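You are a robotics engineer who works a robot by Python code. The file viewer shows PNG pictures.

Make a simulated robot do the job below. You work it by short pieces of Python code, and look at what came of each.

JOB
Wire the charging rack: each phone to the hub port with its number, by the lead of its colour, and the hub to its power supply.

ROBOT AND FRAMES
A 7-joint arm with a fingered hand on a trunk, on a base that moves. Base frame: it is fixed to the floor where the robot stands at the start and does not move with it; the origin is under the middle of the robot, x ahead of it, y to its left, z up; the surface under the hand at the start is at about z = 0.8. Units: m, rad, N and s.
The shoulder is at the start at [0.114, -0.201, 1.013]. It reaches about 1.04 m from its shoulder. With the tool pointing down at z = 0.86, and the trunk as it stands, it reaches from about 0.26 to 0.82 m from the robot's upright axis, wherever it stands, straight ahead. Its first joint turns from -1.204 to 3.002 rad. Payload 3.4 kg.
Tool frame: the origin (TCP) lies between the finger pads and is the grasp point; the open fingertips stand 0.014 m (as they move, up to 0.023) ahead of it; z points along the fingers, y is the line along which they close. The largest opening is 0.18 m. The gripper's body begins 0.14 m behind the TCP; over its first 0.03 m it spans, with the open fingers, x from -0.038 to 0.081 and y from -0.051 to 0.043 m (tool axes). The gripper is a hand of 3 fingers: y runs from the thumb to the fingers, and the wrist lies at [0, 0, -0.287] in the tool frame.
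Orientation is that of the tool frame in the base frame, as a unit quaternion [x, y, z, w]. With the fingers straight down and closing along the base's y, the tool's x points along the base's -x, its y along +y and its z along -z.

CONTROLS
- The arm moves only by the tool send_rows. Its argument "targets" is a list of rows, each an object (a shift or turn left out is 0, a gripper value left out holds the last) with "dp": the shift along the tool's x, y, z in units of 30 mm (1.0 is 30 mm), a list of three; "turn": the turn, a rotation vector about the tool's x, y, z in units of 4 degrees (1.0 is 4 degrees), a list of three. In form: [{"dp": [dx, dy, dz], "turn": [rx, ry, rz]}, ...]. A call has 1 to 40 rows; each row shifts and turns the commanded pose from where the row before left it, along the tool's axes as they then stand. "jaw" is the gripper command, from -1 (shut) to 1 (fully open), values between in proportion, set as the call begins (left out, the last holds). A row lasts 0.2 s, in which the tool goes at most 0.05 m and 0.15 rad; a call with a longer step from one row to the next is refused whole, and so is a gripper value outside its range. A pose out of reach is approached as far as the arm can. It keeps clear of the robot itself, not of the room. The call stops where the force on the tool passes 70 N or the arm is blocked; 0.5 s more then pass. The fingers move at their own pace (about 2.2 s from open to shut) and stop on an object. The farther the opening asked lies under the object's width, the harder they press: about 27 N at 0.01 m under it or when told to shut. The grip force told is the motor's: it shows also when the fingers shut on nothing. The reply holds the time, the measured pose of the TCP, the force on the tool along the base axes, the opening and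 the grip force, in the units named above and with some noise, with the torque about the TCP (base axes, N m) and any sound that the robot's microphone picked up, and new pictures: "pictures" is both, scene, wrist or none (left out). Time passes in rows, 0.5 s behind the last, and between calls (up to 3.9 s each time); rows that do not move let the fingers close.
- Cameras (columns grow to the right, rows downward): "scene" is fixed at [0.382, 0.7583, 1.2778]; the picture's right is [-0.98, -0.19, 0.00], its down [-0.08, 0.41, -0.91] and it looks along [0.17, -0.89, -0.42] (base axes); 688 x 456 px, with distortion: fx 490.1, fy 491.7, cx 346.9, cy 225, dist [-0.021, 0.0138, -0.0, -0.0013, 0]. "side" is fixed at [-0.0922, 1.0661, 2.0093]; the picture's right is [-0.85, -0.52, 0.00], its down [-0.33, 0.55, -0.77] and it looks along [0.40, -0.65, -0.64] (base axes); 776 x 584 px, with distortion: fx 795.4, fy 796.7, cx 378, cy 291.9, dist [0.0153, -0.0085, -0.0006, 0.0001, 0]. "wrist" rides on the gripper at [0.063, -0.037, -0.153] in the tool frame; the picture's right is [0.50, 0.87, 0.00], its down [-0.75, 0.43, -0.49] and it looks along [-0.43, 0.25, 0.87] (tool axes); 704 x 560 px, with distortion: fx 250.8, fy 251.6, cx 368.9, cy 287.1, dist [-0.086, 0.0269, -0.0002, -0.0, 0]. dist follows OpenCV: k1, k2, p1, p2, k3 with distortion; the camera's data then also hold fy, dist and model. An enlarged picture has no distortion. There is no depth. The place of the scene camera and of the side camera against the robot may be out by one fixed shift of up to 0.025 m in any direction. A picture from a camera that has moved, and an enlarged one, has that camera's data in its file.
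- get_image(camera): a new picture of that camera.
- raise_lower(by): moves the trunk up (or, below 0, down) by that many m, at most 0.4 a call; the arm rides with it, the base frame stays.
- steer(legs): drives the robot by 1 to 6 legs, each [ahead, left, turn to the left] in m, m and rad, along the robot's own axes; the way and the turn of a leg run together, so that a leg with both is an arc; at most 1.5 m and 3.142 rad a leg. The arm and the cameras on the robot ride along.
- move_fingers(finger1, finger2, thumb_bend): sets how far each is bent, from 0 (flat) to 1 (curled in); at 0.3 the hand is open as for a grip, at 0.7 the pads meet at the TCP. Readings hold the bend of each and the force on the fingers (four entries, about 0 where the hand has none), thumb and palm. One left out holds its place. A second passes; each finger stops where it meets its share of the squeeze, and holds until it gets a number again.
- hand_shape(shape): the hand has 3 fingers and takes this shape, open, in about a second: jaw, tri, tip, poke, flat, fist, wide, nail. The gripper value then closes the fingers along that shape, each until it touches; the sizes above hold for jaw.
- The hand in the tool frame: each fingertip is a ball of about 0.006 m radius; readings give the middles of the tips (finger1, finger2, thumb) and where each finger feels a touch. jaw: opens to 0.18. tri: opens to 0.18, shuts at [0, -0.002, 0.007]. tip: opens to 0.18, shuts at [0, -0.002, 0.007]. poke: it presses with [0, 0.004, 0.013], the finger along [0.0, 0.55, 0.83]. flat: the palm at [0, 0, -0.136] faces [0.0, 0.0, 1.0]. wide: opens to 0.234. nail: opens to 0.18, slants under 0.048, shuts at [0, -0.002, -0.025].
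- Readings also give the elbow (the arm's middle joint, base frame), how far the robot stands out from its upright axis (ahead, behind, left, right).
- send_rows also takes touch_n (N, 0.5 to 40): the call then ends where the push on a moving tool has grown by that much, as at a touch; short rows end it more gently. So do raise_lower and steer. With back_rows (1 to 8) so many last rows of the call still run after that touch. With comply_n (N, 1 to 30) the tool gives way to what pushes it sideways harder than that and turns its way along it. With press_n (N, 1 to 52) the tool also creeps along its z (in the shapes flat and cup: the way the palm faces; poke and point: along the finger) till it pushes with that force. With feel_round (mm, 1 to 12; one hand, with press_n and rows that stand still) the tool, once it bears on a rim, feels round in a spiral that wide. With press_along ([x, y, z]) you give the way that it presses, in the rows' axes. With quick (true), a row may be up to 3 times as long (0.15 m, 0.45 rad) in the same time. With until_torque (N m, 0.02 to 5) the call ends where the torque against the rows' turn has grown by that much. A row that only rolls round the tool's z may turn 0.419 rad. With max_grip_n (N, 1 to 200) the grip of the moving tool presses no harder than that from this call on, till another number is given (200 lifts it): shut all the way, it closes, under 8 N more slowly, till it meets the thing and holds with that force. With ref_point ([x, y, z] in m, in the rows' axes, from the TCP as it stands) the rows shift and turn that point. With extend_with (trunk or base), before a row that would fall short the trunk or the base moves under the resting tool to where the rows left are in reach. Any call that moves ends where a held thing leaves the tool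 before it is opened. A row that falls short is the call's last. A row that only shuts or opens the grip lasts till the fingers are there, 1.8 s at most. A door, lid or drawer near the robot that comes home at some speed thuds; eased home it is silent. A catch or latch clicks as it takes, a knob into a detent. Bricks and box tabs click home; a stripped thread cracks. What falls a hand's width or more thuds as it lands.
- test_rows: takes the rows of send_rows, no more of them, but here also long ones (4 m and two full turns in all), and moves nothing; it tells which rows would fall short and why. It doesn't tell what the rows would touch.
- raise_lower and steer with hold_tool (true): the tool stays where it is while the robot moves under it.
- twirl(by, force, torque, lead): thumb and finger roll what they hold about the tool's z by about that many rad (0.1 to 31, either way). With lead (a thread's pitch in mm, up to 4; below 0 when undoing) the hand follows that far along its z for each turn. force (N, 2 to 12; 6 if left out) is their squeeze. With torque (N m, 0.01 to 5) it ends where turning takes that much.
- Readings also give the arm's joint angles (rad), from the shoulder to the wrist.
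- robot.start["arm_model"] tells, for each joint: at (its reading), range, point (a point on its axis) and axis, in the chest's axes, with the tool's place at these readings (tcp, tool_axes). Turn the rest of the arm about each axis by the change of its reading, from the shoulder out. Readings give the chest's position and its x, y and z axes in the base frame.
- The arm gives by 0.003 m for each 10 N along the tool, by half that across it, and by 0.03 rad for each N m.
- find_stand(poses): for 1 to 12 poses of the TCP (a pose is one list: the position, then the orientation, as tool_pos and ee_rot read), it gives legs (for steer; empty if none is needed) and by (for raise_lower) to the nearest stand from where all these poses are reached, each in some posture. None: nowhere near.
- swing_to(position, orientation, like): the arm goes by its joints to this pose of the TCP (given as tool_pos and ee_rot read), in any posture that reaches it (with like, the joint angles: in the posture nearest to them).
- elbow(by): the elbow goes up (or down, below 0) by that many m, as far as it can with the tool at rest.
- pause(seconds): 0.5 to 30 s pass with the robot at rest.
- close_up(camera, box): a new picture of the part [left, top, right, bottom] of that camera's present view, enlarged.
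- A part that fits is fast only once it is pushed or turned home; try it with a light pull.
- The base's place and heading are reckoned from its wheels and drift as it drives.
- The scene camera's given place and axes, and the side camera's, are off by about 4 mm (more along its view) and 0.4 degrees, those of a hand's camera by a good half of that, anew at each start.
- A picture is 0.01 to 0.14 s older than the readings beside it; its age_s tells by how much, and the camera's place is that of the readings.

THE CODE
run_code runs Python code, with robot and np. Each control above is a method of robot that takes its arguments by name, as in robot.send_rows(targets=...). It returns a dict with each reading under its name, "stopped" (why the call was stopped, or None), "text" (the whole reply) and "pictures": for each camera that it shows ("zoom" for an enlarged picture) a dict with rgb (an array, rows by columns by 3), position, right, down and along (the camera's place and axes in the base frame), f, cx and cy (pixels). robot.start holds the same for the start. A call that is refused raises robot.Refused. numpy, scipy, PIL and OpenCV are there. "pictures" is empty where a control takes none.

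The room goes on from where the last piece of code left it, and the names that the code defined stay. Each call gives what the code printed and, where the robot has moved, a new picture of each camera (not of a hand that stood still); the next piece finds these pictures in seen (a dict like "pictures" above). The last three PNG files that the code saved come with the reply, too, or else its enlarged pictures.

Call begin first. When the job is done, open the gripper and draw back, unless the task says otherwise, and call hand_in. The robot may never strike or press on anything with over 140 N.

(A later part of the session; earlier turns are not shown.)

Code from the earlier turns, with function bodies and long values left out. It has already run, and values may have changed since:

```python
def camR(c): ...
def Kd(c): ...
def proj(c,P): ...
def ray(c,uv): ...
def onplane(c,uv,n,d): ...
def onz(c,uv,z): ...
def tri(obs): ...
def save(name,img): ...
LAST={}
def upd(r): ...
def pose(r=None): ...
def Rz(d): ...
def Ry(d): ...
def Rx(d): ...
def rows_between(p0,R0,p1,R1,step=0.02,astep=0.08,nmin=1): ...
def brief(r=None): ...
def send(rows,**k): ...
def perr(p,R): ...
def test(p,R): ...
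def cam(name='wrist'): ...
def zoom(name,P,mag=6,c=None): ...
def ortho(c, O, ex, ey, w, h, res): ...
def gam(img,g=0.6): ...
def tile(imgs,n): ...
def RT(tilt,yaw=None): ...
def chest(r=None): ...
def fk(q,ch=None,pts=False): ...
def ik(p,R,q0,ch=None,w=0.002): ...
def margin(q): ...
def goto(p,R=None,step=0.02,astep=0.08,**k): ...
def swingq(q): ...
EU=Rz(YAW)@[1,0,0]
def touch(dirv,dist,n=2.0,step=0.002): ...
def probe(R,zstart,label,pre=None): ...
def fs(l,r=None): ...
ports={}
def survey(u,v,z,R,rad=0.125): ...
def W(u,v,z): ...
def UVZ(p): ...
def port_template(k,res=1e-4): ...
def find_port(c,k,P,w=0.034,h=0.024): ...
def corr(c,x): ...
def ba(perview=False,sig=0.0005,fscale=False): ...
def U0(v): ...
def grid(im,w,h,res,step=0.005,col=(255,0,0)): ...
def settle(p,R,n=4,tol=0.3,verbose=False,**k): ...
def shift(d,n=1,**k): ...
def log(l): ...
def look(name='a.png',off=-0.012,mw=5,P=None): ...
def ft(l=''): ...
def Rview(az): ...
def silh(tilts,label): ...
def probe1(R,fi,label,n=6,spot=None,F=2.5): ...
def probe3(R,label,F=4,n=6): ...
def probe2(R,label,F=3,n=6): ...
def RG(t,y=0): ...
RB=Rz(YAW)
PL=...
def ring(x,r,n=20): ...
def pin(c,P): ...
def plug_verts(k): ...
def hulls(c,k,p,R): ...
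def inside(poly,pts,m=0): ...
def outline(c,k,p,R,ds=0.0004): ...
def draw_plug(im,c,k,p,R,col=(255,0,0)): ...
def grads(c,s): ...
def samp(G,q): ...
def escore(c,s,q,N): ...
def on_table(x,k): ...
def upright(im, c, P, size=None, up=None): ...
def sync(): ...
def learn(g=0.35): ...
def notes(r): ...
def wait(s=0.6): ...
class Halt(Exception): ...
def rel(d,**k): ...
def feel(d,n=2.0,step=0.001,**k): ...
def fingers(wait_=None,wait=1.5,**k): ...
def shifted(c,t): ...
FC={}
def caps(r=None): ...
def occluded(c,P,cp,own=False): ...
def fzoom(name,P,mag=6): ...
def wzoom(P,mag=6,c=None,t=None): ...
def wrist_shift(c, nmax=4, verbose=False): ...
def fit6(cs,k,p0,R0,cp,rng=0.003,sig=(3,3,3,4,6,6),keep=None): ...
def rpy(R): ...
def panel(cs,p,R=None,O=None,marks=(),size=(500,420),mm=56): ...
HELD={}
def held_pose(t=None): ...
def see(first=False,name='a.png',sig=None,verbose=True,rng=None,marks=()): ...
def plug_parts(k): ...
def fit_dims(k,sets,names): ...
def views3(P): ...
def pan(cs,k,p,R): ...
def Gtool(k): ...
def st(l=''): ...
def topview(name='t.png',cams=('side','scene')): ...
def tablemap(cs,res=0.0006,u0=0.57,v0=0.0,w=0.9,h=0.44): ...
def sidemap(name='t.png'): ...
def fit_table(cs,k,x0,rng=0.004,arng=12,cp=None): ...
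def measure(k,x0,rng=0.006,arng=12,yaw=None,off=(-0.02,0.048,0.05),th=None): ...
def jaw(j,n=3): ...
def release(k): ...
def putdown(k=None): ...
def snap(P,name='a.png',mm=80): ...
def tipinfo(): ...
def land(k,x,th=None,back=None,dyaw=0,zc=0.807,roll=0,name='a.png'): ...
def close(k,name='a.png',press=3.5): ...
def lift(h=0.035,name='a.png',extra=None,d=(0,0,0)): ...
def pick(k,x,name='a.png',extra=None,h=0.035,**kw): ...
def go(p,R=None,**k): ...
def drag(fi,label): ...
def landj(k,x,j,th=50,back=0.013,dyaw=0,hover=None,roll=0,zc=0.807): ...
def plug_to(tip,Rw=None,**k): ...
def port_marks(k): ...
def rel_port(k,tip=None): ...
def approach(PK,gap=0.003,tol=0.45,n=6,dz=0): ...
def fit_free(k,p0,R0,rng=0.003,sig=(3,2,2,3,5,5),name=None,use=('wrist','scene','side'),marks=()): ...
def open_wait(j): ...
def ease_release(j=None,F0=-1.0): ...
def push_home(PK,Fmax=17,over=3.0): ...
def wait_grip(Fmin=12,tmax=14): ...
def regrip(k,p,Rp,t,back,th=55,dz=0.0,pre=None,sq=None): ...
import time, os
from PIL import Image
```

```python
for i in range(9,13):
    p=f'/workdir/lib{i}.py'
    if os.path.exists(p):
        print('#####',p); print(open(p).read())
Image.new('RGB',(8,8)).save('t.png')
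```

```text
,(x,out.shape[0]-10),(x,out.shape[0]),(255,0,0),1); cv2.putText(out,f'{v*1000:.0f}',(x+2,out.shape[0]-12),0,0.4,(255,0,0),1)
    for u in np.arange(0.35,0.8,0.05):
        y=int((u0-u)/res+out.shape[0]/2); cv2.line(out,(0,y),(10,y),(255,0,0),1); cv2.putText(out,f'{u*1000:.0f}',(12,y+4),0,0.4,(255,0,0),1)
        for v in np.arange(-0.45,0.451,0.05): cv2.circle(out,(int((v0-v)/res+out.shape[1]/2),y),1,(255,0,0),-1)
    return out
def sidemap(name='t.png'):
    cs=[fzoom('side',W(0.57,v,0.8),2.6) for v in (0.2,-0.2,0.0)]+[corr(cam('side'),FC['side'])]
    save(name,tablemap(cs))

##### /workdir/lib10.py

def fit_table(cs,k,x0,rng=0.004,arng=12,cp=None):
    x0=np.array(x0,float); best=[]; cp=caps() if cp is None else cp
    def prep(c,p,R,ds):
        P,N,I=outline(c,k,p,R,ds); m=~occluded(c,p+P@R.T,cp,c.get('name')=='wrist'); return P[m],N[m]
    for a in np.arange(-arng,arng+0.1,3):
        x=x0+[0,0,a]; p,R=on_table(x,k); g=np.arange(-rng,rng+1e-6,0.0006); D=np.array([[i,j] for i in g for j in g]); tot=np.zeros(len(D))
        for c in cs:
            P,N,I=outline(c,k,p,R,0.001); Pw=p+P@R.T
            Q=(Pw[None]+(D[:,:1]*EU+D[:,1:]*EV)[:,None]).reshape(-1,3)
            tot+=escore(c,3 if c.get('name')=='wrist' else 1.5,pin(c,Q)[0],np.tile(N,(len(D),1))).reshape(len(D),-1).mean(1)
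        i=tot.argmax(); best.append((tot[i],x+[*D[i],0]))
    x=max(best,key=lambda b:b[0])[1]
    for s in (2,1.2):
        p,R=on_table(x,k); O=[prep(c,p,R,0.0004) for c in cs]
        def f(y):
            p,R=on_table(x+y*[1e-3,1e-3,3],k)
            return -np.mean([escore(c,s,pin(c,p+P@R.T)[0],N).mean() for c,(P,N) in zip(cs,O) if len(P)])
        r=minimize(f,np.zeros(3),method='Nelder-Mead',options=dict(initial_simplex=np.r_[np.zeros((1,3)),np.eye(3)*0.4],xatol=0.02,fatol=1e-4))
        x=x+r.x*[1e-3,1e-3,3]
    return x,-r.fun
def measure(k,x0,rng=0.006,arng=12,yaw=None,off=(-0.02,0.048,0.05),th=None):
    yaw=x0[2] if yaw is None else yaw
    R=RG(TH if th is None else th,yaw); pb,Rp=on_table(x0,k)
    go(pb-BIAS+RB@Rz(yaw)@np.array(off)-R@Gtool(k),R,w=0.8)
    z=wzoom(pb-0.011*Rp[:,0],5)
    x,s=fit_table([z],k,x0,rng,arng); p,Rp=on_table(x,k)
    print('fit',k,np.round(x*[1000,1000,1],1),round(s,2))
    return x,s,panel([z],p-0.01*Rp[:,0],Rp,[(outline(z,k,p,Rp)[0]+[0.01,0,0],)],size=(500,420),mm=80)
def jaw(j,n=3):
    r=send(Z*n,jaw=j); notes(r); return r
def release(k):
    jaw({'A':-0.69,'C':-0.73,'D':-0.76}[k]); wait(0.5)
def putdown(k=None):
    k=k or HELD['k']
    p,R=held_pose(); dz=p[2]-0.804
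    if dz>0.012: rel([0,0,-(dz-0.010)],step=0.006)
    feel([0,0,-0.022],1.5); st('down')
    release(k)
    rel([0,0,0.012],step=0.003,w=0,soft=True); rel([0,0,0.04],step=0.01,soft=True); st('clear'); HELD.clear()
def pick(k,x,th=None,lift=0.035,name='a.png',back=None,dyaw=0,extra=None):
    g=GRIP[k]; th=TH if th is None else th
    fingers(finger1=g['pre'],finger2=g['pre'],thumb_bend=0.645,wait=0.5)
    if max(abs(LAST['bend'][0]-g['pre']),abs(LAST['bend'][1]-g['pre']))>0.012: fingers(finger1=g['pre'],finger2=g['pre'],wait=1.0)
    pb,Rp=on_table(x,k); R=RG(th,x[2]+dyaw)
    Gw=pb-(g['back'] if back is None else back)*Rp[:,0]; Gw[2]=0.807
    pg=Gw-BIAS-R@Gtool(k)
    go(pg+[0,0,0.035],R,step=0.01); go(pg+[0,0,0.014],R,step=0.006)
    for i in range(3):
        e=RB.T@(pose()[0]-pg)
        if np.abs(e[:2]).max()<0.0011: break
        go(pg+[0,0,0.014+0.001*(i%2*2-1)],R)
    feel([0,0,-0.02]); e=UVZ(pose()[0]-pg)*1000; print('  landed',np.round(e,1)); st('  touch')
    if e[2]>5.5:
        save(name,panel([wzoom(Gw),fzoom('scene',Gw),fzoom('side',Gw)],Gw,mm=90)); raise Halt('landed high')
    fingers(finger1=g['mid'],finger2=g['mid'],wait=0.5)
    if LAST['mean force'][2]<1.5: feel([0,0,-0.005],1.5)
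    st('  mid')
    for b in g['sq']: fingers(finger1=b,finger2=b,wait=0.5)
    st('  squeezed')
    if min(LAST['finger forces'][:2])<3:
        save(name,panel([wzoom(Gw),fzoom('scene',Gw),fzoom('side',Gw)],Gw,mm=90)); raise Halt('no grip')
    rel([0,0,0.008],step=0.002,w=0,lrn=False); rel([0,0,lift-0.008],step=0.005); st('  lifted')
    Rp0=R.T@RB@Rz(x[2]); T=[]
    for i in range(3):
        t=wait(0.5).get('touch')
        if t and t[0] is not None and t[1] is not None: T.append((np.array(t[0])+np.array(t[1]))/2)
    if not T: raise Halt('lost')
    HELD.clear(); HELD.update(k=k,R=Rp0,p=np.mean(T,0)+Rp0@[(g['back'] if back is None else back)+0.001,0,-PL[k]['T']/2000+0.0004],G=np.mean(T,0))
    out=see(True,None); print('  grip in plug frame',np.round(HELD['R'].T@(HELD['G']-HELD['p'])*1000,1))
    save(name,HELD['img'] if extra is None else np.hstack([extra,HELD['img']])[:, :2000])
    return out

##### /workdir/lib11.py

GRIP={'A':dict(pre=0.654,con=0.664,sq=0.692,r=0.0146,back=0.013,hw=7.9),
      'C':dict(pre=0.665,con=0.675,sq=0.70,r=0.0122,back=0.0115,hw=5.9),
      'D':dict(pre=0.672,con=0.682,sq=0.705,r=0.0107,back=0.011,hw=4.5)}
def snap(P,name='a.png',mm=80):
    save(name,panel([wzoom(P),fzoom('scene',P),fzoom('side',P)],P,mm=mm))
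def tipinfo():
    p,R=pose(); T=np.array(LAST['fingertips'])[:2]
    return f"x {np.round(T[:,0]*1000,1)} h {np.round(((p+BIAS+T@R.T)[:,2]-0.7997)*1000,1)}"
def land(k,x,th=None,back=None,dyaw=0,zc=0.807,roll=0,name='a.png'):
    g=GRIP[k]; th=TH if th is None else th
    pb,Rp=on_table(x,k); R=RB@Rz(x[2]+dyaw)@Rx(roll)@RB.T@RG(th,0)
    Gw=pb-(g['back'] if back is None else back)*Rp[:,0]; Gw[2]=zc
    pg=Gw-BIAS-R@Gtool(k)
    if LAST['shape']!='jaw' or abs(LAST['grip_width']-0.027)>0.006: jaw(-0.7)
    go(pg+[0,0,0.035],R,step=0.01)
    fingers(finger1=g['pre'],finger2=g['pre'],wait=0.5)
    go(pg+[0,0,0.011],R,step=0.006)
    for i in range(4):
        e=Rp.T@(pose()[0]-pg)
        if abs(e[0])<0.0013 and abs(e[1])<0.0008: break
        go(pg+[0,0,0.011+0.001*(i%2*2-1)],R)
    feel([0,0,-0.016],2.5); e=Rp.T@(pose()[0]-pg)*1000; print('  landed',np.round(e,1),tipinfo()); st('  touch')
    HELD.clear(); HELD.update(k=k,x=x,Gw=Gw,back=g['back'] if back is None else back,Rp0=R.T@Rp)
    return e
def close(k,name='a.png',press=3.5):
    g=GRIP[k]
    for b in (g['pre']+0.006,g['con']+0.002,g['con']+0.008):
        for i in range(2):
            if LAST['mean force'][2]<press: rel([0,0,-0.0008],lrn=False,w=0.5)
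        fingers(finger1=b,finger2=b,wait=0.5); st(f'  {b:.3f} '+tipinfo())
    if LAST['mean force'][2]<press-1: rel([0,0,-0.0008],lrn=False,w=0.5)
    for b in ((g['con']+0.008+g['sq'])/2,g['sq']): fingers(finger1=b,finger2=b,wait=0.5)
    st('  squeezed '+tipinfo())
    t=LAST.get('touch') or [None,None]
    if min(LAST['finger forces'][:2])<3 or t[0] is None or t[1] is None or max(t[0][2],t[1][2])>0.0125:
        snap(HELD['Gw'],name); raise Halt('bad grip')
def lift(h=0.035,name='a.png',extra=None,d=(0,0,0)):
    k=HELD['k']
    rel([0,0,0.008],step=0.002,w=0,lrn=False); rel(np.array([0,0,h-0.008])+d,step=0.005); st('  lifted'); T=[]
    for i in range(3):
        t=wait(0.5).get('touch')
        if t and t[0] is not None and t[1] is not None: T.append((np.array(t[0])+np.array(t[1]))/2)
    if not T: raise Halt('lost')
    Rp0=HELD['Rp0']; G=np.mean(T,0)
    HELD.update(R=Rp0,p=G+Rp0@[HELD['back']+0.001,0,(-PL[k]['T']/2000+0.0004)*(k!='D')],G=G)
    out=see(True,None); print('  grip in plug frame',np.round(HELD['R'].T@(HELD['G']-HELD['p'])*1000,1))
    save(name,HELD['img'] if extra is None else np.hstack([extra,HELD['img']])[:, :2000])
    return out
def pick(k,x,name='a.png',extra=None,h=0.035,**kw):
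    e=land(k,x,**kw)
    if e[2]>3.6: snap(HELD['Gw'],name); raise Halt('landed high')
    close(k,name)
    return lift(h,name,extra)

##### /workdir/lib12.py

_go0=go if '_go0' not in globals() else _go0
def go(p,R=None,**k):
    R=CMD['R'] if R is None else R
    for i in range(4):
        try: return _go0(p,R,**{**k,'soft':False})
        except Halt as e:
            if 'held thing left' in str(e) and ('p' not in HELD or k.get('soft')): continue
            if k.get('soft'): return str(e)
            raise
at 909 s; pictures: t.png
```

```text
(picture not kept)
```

```python
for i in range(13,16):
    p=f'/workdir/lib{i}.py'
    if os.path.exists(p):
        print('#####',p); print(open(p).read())
Image.new('RGB',(8,8)).save('t.png')
```

```text
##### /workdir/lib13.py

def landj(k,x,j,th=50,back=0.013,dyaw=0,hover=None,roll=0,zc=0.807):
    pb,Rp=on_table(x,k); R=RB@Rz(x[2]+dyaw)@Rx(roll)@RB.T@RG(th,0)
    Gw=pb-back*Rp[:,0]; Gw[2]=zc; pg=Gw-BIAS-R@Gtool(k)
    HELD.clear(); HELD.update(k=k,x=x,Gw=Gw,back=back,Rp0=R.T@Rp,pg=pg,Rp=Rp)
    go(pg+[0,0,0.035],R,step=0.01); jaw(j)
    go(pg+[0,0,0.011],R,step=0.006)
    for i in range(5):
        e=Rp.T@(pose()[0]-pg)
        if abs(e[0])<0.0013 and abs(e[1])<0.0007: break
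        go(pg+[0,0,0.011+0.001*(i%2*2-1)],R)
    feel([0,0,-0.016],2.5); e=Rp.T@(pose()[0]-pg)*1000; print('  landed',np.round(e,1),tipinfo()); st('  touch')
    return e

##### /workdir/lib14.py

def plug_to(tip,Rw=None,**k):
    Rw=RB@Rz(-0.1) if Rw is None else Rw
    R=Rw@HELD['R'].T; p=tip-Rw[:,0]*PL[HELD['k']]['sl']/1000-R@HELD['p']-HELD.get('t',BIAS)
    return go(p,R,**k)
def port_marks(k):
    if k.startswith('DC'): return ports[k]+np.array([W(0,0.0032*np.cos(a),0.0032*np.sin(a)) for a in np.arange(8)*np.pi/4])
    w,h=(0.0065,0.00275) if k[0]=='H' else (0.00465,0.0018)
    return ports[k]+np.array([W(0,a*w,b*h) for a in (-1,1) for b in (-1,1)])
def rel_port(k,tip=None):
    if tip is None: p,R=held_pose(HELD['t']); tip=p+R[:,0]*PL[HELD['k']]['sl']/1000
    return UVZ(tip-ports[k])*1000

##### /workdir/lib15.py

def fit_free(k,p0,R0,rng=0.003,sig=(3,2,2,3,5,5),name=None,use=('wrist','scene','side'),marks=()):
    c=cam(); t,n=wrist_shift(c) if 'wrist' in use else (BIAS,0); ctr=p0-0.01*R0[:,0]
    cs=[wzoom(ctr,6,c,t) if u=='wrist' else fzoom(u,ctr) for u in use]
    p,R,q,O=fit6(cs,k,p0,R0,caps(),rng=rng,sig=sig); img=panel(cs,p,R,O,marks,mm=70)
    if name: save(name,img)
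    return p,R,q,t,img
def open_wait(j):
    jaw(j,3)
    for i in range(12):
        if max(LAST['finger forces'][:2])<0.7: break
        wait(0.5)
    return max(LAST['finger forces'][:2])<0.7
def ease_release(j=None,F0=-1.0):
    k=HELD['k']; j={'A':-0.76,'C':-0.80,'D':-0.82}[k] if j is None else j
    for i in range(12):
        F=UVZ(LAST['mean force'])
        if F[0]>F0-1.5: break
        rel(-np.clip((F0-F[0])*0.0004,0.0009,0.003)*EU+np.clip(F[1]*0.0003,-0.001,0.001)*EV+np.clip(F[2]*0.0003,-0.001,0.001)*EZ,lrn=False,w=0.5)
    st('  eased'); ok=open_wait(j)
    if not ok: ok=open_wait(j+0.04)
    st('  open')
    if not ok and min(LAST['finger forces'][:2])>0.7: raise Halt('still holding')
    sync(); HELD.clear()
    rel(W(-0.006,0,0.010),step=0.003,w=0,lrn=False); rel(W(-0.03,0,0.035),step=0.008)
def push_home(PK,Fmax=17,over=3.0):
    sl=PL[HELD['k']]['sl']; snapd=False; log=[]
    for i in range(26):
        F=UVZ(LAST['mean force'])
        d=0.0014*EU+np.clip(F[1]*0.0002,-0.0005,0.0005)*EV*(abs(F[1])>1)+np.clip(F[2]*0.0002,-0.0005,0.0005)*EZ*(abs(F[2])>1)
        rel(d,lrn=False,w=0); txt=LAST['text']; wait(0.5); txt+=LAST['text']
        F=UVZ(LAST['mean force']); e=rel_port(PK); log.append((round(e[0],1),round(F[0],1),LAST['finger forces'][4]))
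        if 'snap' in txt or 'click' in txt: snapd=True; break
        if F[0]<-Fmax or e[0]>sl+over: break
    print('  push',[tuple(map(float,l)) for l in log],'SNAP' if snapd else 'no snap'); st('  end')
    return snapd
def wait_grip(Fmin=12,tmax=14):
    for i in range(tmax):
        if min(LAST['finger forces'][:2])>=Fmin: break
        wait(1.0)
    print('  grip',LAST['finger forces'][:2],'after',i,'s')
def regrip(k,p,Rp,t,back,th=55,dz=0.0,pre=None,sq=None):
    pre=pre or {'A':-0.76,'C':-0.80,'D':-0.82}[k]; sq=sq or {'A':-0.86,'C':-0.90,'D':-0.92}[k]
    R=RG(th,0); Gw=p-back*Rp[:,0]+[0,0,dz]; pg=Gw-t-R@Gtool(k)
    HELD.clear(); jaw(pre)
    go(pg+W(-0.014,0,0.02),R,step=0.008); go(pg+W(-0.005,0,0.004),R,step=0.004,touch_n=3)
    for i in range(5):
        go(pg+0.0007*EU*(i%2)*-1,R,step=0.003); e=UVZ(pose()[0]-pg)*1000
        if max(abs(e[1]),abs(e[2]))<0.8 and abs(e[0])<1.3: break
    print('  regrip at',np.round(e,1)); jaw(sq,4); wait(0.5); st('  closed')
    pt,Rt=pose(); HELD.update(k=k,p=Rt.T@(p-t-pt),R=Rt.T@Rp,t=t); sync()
at 909 s; pictures: t.png
```

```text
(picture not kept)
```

```python
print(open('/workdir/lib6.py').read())
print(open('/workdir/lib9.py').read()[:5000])
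print(PL); print(LAST['text'])
Image.new('RGB',(8,8)).save('t.png')
```

```text
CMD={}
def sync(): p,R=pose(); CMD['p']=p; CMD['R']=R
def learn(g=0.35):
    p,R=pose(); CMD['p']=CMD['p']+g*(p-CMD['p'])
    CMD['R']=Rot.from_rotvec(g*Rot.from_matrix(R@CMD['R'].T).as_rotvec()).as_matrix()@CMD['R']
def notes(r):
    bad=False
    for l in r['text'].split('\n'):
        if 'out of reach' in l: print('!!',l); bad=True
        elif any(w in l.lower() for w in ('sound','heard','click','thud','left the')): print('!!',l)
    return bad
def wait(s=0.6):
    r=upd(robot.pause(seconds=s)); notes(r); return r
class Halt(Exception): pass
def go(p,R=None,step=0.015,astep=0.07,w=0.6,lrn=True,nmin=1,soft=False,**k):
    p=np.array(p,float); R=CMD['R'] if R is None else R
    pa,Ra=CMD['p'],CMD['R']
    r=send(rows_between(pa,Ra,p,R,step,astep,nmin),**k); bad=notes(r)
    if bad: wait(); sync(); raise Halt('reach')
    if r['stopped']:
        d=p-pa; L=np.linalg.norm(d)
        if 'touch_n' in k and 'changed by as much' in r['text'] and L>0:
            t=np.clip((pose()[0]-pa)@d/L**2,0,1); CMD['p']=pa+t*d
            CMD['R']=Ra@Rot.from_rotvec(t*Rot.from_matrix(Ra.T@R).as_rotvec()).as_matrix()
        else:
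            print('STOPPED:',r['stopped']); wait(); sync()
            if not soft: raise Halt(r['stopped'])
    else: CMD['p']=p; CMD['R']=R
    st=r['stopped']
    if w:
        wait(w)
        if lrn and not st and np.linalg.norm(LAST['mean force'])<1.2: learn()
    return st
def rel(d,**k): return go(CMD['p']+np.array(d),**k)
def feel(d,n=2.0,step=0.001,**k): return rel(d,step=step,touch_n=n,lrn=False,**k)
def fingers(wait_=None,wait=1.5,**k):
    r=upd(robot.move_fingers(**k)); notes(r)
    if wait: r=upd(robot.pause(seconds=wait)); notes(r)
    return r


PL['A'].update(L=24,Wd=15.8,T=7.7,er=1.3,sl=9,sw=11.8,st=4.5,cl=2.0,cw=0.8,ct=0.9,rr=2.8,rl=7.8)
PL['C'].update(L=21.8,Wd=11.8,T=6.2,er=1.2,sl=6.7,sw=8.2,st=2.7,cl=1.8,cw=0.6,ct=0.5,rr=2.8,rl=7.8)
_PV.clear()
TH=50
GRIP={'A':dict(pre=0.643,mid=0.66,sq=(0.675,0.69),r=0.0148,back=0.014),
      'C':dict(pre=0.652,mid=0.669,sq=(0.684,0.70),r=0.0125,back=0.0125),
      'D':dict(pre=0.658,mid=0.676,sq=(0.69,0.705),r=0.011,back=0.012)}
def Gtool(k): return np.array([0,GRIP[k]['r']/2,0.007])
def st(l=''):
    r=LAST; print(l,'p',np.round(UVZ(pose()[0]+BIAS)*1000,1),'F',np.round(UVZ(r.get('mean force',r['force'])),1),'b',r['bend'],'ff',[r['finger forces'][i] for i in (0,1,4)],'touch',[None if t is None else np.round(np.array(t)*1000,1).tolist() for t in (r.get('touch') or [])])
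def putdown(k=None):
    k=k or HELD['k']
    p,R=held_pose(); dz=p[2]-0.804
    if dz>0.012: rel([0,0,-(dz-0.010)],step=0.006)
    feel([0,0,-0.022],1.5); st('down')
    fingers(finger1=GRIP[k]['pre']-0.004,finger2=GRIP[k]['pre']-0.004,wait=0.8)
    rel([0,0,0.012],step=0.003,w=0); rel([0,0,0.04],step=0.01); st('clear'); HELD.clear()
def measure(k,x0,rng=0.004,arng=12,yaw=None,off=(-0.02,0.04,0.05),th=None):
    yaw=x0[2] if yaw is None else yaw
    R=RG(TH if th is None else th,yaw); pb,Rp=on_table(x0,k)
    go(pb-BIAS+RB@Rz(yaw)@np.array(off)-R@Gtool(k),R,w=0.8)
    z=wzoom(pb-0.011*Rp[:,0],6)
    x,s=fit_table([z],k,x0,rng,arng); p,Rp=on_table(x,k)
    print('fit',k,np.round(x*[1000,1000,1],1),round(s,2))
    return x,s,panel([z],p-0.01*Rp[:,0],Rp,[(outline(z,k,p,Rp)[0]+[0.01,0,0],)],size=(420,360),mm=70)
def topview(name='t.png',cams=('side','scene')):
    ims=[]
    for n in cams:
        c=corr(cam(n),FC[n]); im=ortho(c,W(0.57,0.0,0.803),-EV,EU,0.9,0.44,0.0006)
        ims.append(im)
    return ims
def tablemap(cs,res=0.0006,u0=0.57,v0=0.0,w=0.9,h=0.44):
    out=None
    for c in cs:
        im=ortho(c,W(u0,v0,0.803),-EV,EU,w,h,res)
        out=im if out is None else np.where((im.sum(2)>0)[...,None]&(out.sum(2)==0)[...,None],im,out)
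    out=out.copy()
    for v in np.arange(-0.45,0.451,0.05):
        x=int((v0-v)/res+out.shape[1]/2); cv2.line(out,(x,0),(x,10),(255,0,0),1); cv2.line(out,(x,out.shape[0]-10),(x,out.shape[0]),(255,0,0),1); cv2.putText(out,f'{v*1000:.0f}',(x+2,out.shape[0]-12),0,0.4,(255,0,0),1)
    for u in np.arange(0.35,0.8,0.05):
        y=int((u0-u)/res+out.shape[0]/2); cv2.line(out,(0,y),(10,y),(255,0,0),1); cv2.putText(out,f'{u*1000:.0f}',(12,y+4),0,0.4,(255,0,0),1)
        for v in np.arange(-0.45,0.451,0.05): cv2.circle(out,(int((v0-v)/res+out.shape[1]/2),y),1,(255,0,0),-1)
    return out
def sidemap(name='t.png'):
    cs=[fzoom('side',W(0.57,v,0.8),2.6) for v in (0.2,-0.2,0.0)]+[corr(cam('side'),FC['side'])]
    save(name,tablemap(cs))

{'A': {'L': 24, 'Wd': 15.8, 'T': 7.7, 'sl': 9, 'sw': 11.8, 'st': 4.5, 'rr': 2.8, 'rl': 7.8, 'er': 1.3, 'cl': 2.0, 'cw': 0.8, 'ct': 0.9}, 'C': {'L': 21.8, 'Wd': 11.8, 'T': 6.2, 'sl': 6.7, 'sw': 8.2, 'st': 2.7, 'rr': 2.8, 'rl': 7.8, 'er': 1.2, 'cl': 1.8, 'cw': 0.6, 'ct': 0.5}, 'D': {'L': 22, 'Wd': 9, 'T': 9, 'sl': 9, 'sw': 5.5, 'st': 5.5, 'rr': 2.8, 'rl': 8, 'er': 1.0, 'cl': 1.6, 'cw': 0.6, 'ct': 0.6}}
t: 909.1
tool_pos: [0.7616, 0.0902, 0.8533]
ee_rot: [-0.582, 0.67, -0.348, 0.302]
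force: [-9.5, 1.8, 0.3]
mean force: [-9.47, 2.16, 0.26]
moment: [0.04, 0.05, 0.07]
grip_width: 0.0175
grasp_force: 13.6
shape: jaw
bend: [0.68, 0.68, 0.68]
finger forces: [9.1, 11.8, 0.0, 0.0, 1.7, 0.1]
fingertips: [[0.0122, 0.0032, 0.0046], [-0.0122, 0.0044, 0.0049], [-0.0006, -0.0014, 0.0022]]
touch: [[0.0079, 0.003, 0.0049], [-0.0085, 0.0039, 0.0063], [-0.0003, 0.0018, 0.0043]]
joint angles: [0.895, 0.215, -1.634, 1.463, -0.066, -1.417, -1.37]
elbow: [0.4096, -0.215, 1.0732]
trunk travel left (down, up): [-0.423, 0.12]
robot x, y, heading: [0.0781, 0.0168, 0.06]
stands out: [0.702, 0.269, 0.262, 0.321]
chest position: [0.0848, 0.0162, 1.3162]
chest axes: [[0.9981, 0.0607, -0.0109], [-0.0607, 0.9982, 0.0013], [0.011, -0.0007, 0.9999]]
at 909 s; pictures: t.png
```

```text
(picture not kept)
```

```python
ease_release()
p,R,q,t,img=fit_free('A',ports['H2']-0.001*EU,RB,name='a.png',marks=[port_marks('H2')])
print(rel_port('H2',p),rpy(R),q)
```

```text
eased p [738.4 202.6 852.6] F [-1.3  0.4 -0. ] b [0.68, 0.68, 0.68] ff [7.5, 8.6, 0.8] touch [[8.6, 3.5, 4.9], [-8.5, 3.2, 5.9], [-0.4, 2.4, 4.5]]
  open p [738.7 202.3 852.9] F [-0.7  0.3 -0.6] b [0.67, 0.66, 0.67] ff [0.2, 0.3, 0.1] touch []
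[-4.0121 -0.7727  0.6262] [1.1 4.4 8.1] [(69, 0.47), (225, 0.55), (93, 0.57)]
at 919 s; pictures: scene, wrist, side, a.png
```

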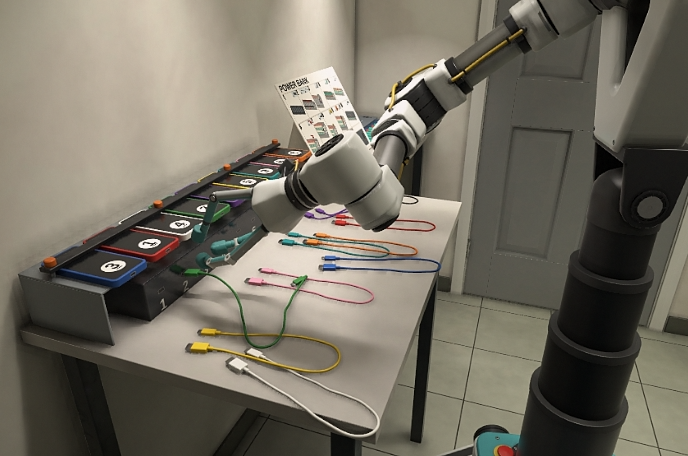

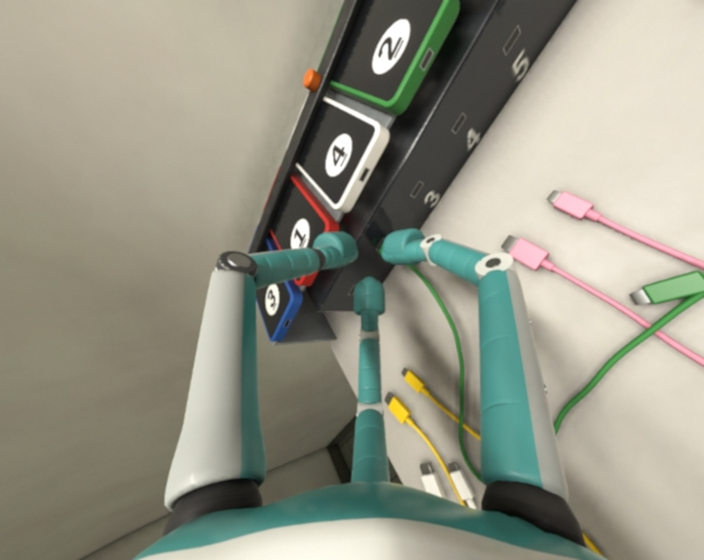

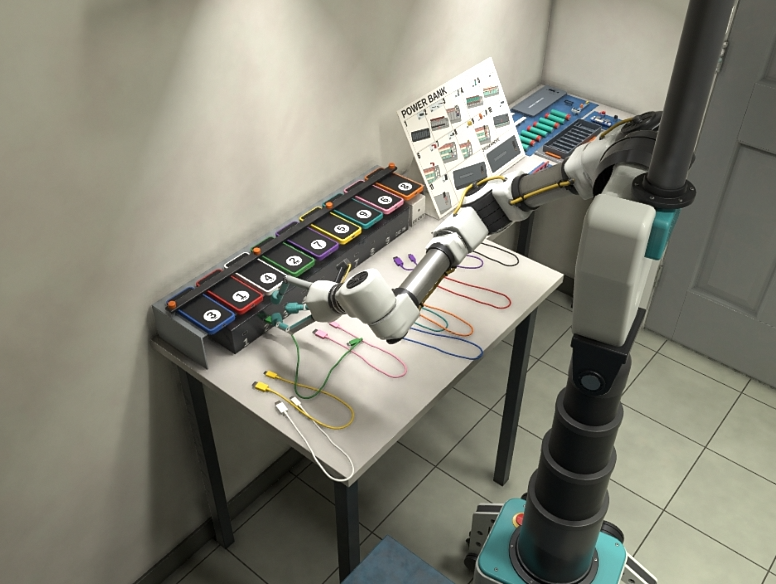

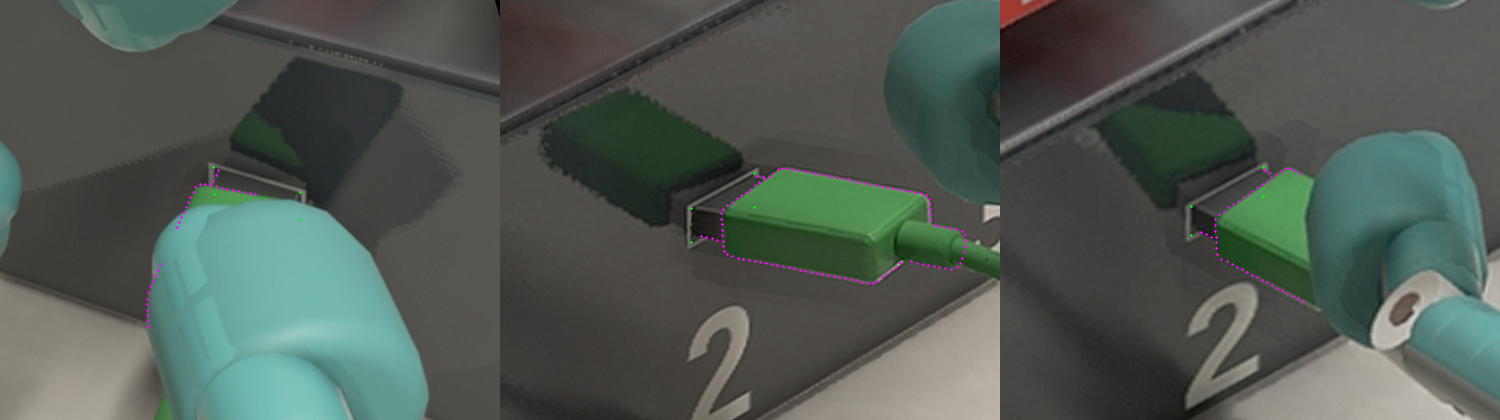

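```python
PK='H2'
regrip('A',p,R,t,0.0185)
G=HELD['p']-0.0185*HELD['R'][:,0]
pt,Rt=pose(); gw=pt+t+Rt@G; e=rel_port(PK,gw); print('grip vs axis',e)
rel(W(0,-e[1]/1000,-e[2]/1000),step=0.001,lrn=False); st('aligned')
wait_grip(13)
st()
pt,Rt=pose(); HELD['R']=Rt.T@RB; HELD['p']=Rt.T@(ports[PK]-0.004*EU-t-pt)
p,R,tip=see(True,marks=[port_marks(PK)],rng=0.0018); print(rel_port(PK,p))
```

```text
regrip at [ 1.  -1.6  0.4]
  closed p [734.1 201.  851.3] F [-1.8  0.7  0.2] b [0.68, 0.68, 0.68] ff [7.9, 8.5, 2.0] touch [[7.5, 3.0, 5.5], [-9.9, 2.5, 6.6], [0.4, 0.0, 4.9]]
grip vs axis [-22.2727  -3.3792   2.0422]
aligned p [734.5 205.4 848.2] F [-3.8 -1.8  0.9] b [0.68, 0.68, 0.68] ff [10.6, 9.7, 2.5] touch [[8.3, 2.8, 5.7], [-8.2, 3.5, 5.9], [0.6, 0.3, 4.4]]
  grip [11.3, 10.8] after 13 s
 p [734.9 205.8 848.1] F [-2.5 -0.8  0.1] b [0.68, 0.68, 0.68] ff [11.3, 10.8, 1.8] touch [[8.2, 2.9, 4.7], [-7.9, 4.0, 6.5], [-0.5, -0.3, 5.3]]
  cam shift [0.7  0.42 0.85] ['white', 'H3', 'H1', 'H4'] res 0.04
  plug tip [763.95 207.43 838.89] rpy [1.2 4.6 3.3] slip [-0.4  0.2 -0.5] [(77, 0.48), (84, 0.46), (71, 0.45)]
[-3.9276 -0.2749  0.3059]
at 948 s; pictures: scene, wrist, side, a.png
```

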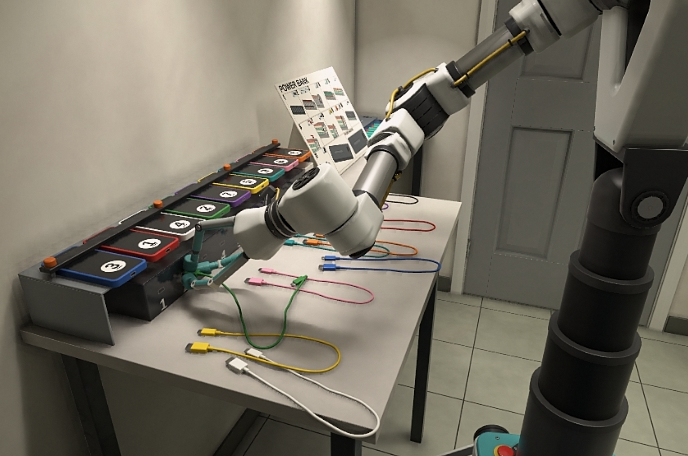

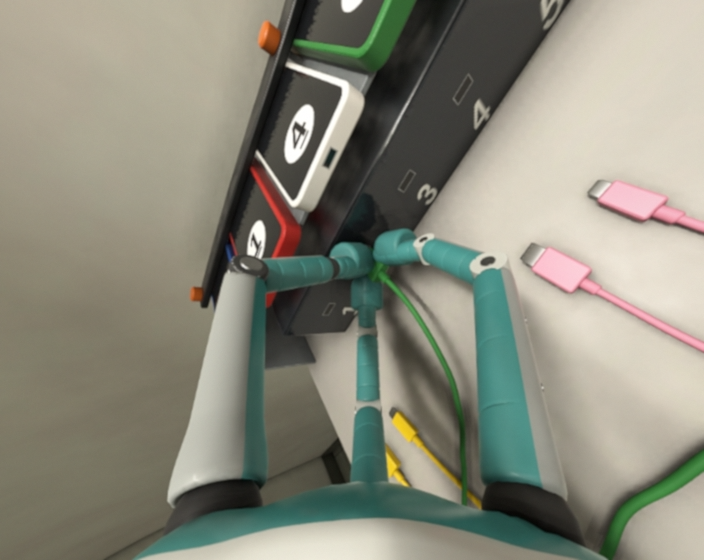

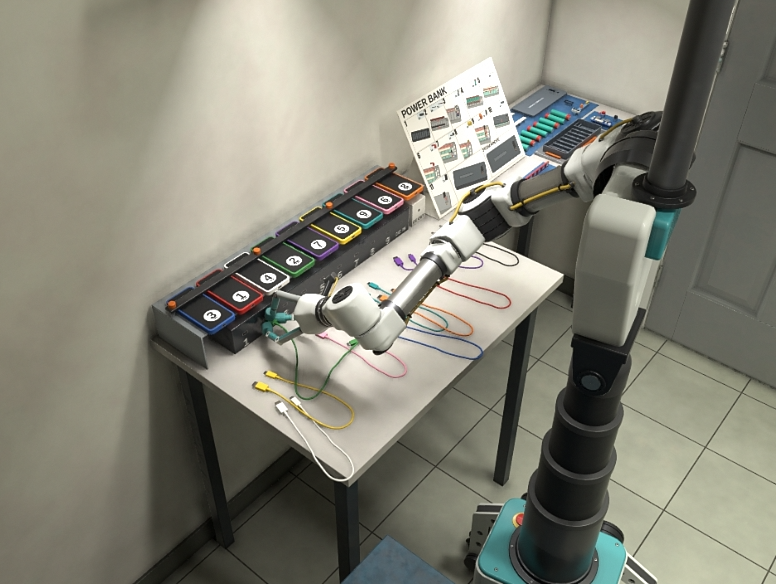

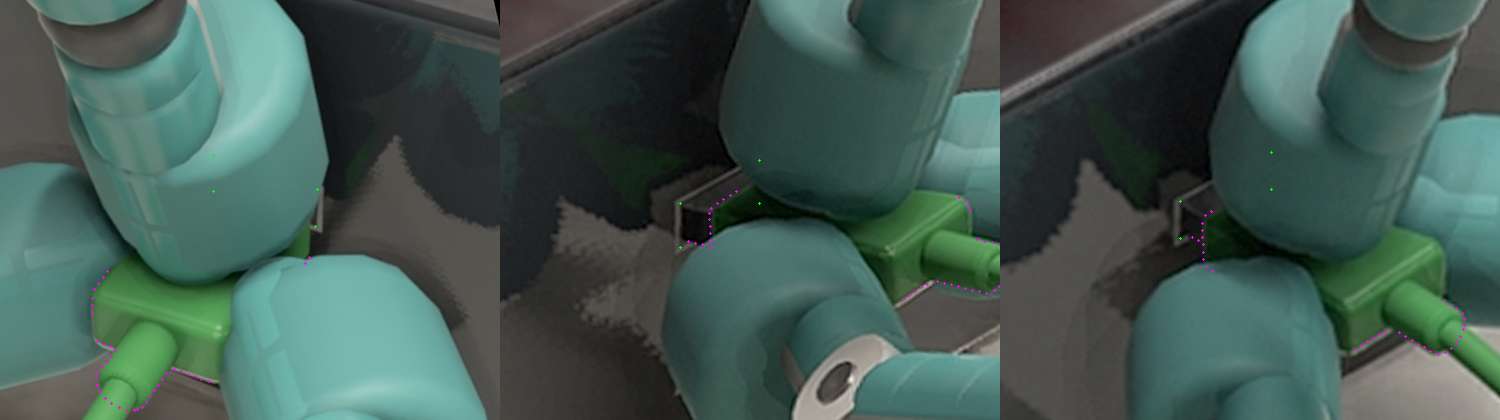

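```python
jaw(-0.88,3); wait(1.0); st()
rel(W(0,0.001,-0.002),step=0.001,lrn=False); st('aligned')
p,R,tip=see(False,None,marks=[port_marks(PK)]); print(rel_port(PK,p))
sn=push_home(PK,Fmax=18)
p,R,tip=see(False,marks=[port_marks(PK)],rng=0.003); print(rel_port(PK,p))
```

```text
p [734.9 205.8 848.1] F [-2.3 -0.8  0.6] b [0.68, 0.68, 0.68] ff [13.1, 12.5, 2.8] touch [[7.4, 2.4, 5.2], [-7.7, 4.2, 6.1], [0.0, 0.6, 5.6]]
aligned p [733.7 206.4 848.3] F [-3.2 -1.8  1. ] b [0.68, 0.68, 0.68] ff [15.5, 14.3, 4.5] touch [[7.9, 2.1, 5.3], [-8.1, 3.6, 6.0], [0.0, 1.8, 5.0]]
  cam shift [0.4  1.3  1.05] ['white', 'H3', 'H1', 'H4'] res 0.1
  plug tip [763.83 207.72 838.95] rpy [1.3 1.2 1.9] slip [ 1.2 -1.  -0.8] [(61, 0.52), (66, 0.45), (66, 0.45)]
[-4.0845  0.2149 -0.1678]
  push [(5.3, -5.8, 4.2), (6.5, -7.2, 4.1), (6.6, -7.0, 2.4), (7.8, -8.3, 3.3), (8.0, -9.6, 3.0), (8.9, -10.0, 2.2), (9.2, -10.7, 2.5), (12.9, -8.5, 2.0)] no snap
  end p [741.8 205.9 848.9] F [-8.5 -0.2  0.8] b [0.68, 0.68, 0.68] ff [15.8, 15.7, 2.0] touch [[8.1, 4.1, 4.6], [-7.8, 5.5, 6.4], [0.0, 2.6, 4.7]]
  cam shift [0.59 0.55 0.55] ['white', 'H3', 'H1', 'H4'] res 0.04
  plug tip [768.45 207.01 838.42] rpy [0.3 2.1 0.4] slip [-3.6  0.7 -0.5] [(66, 0.51), (61, 0.52), (65, 0.52)]
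[ 0.5331 -0.2544 -0.5405]
at 963 s; pictures: scene, wrist, side, a.png
```

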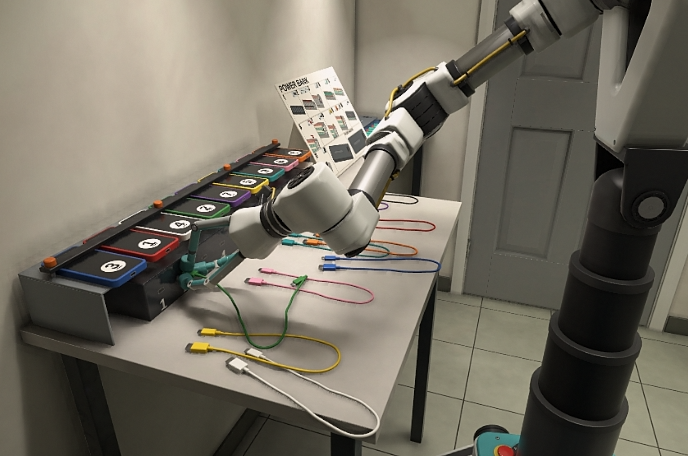

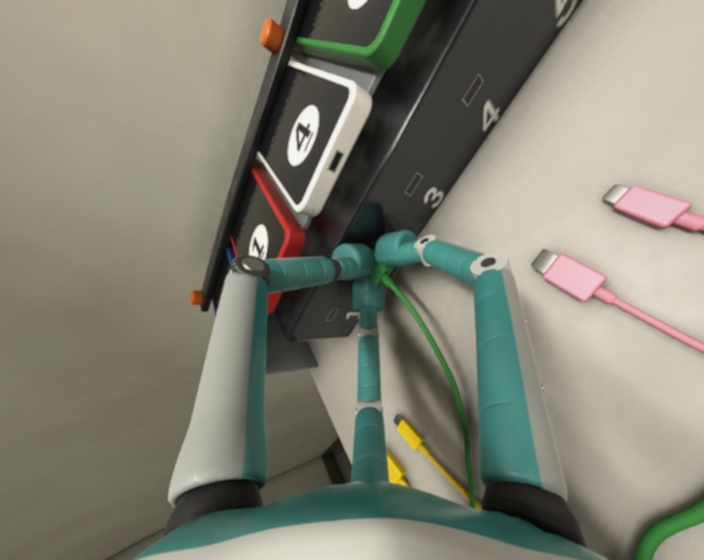

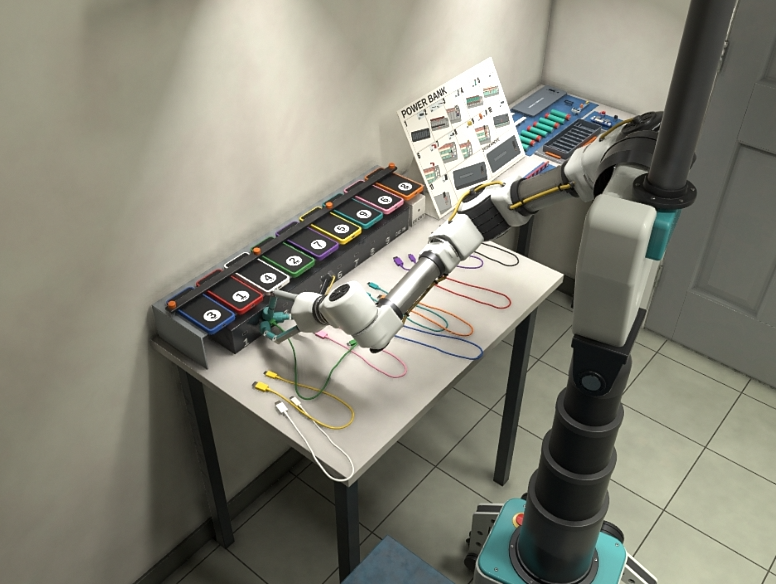

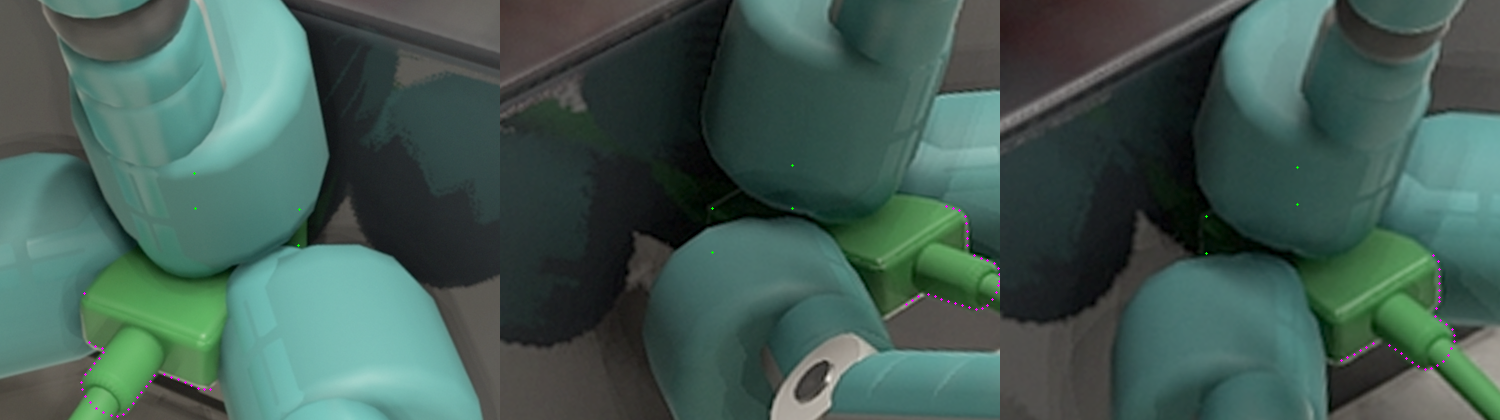

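```python
rel(0.0014*EU,lrn=False); st(); print([l for l in LAST['text'].split('\n') if not any(l.startswith(x) for x in ('t:','tool','ee_','force','mean','moment','grip','grasp','shape','bend','finger','touch','joint','elbow','trunk','robot','stands','chest'))])
ease_release()
rel(W(-0.02,0.03,0.0))
p,R,q,t,img=fit_free('A',ports['H2']-0.001*EU,RB,name='a.png',marks=[port_marks('H2')])
print(rel_port('H2',p),rpy(R),q)
```

```text
p [742.3 205.7 848.1] F [-10.9  -0.6   0.6] b [0.68, 0.68, 0.69] ff [17.2, 16.3, 2.7] touch [[8.7, 3.9, 4.6], [-7.6, 4.7, 4.9], [0.2, 2.5, 4.9]]
[]
  eased p [741.8 204.9 848.1] F [-1.6  1.8 -0.5] b [0.69, 0.68, 0.68] ff [14.7, 16.8, 2.0] touch [[6.4, 3.8, 5.1], [-9.3, 4.0, 5.7], [0.2, 0.8, 4.4]]
  open p [741.6 204.7 848. ] F [0.2 0.4 0.2] b [0.67, 0.66, 0.66] ff [0.0, 0.6, 0.0] touch [None, [-9.6, 6.8, 6.2], None]
[ 0.2964  0.1456 -0.1421] [-2.3  0.6 -0.1] [(176, 0.59), (87, 0.56), (145, 0.57)]
at 984 s; pictures: scene, wrist, side, a.png
```

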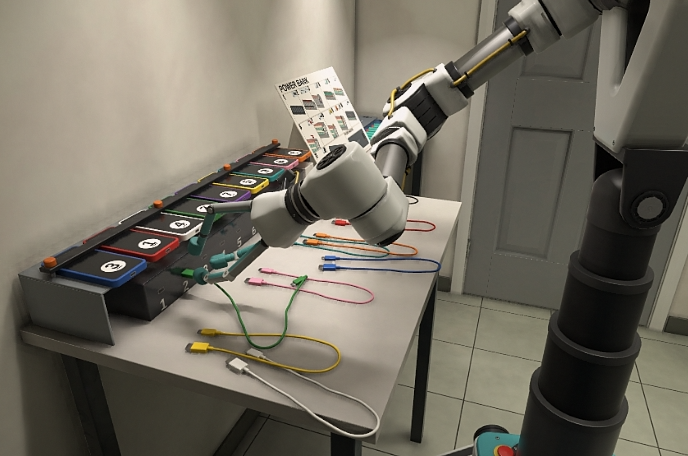

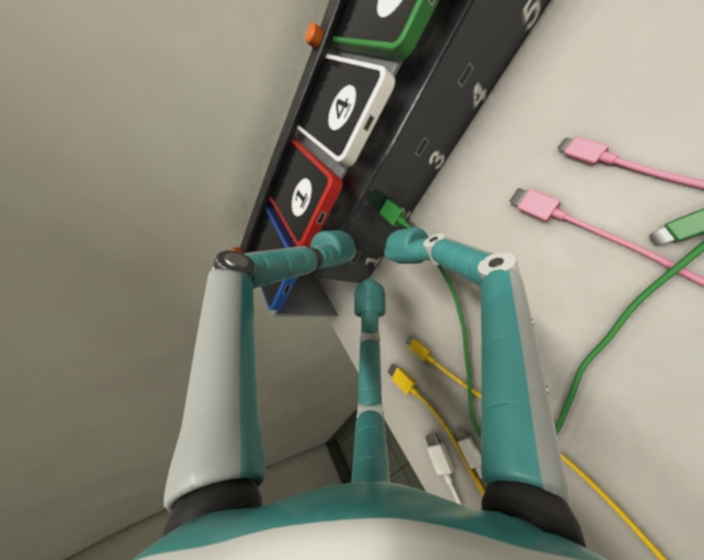

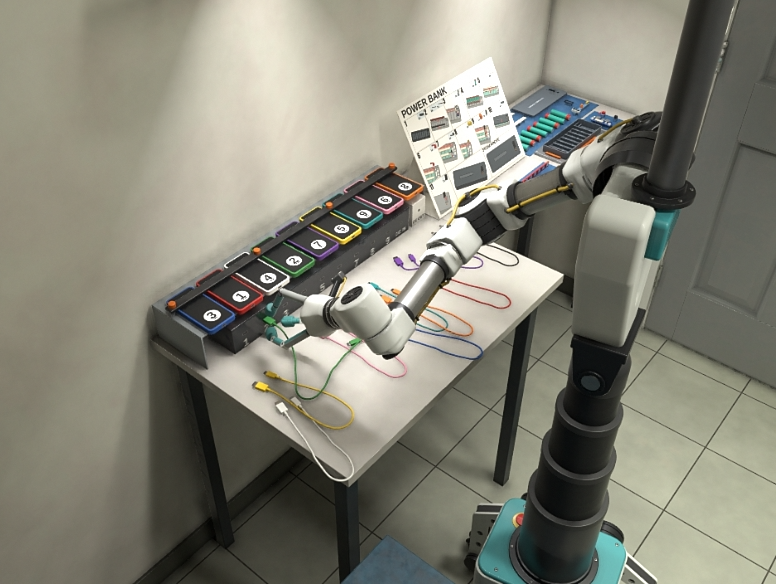

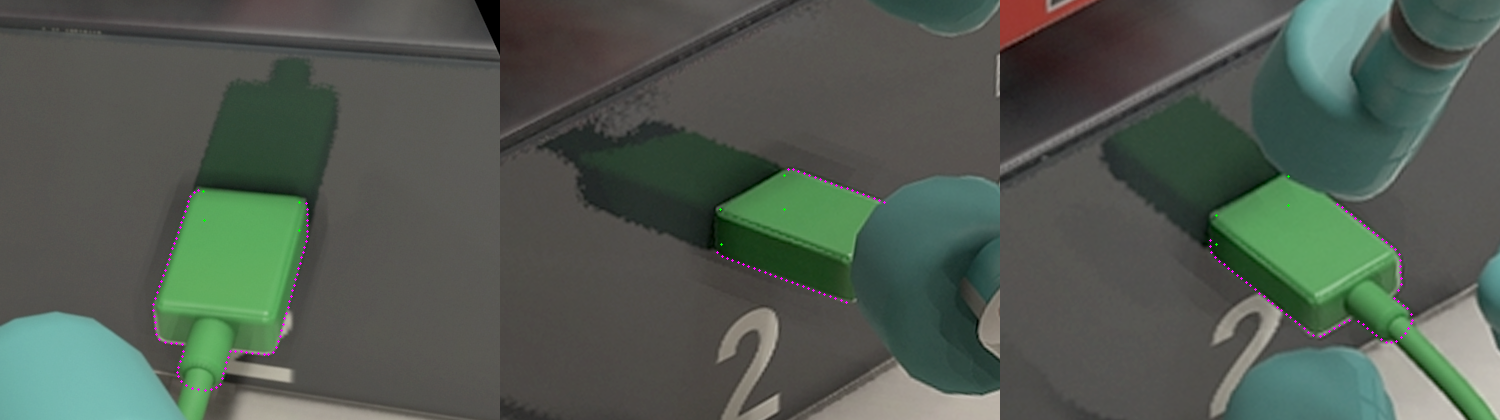

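```python
rel(W(-0.06,-0.02,0.06))
cs=corr(cam('scene'),FC['scene']); cd=corr(cam('side'),FC['side'])
P,e=tri([(cs,(297,282)),(cd,(354,342))]); print(UVZ(P),e)
snap(P,mm=110)
```

```text
[0.5929 0.1063 0.797 ] [array([0.2, 0.1]), array([-0.1, -0.1])]
at 986 s; pictures: scene, wrist, side, a.png
```

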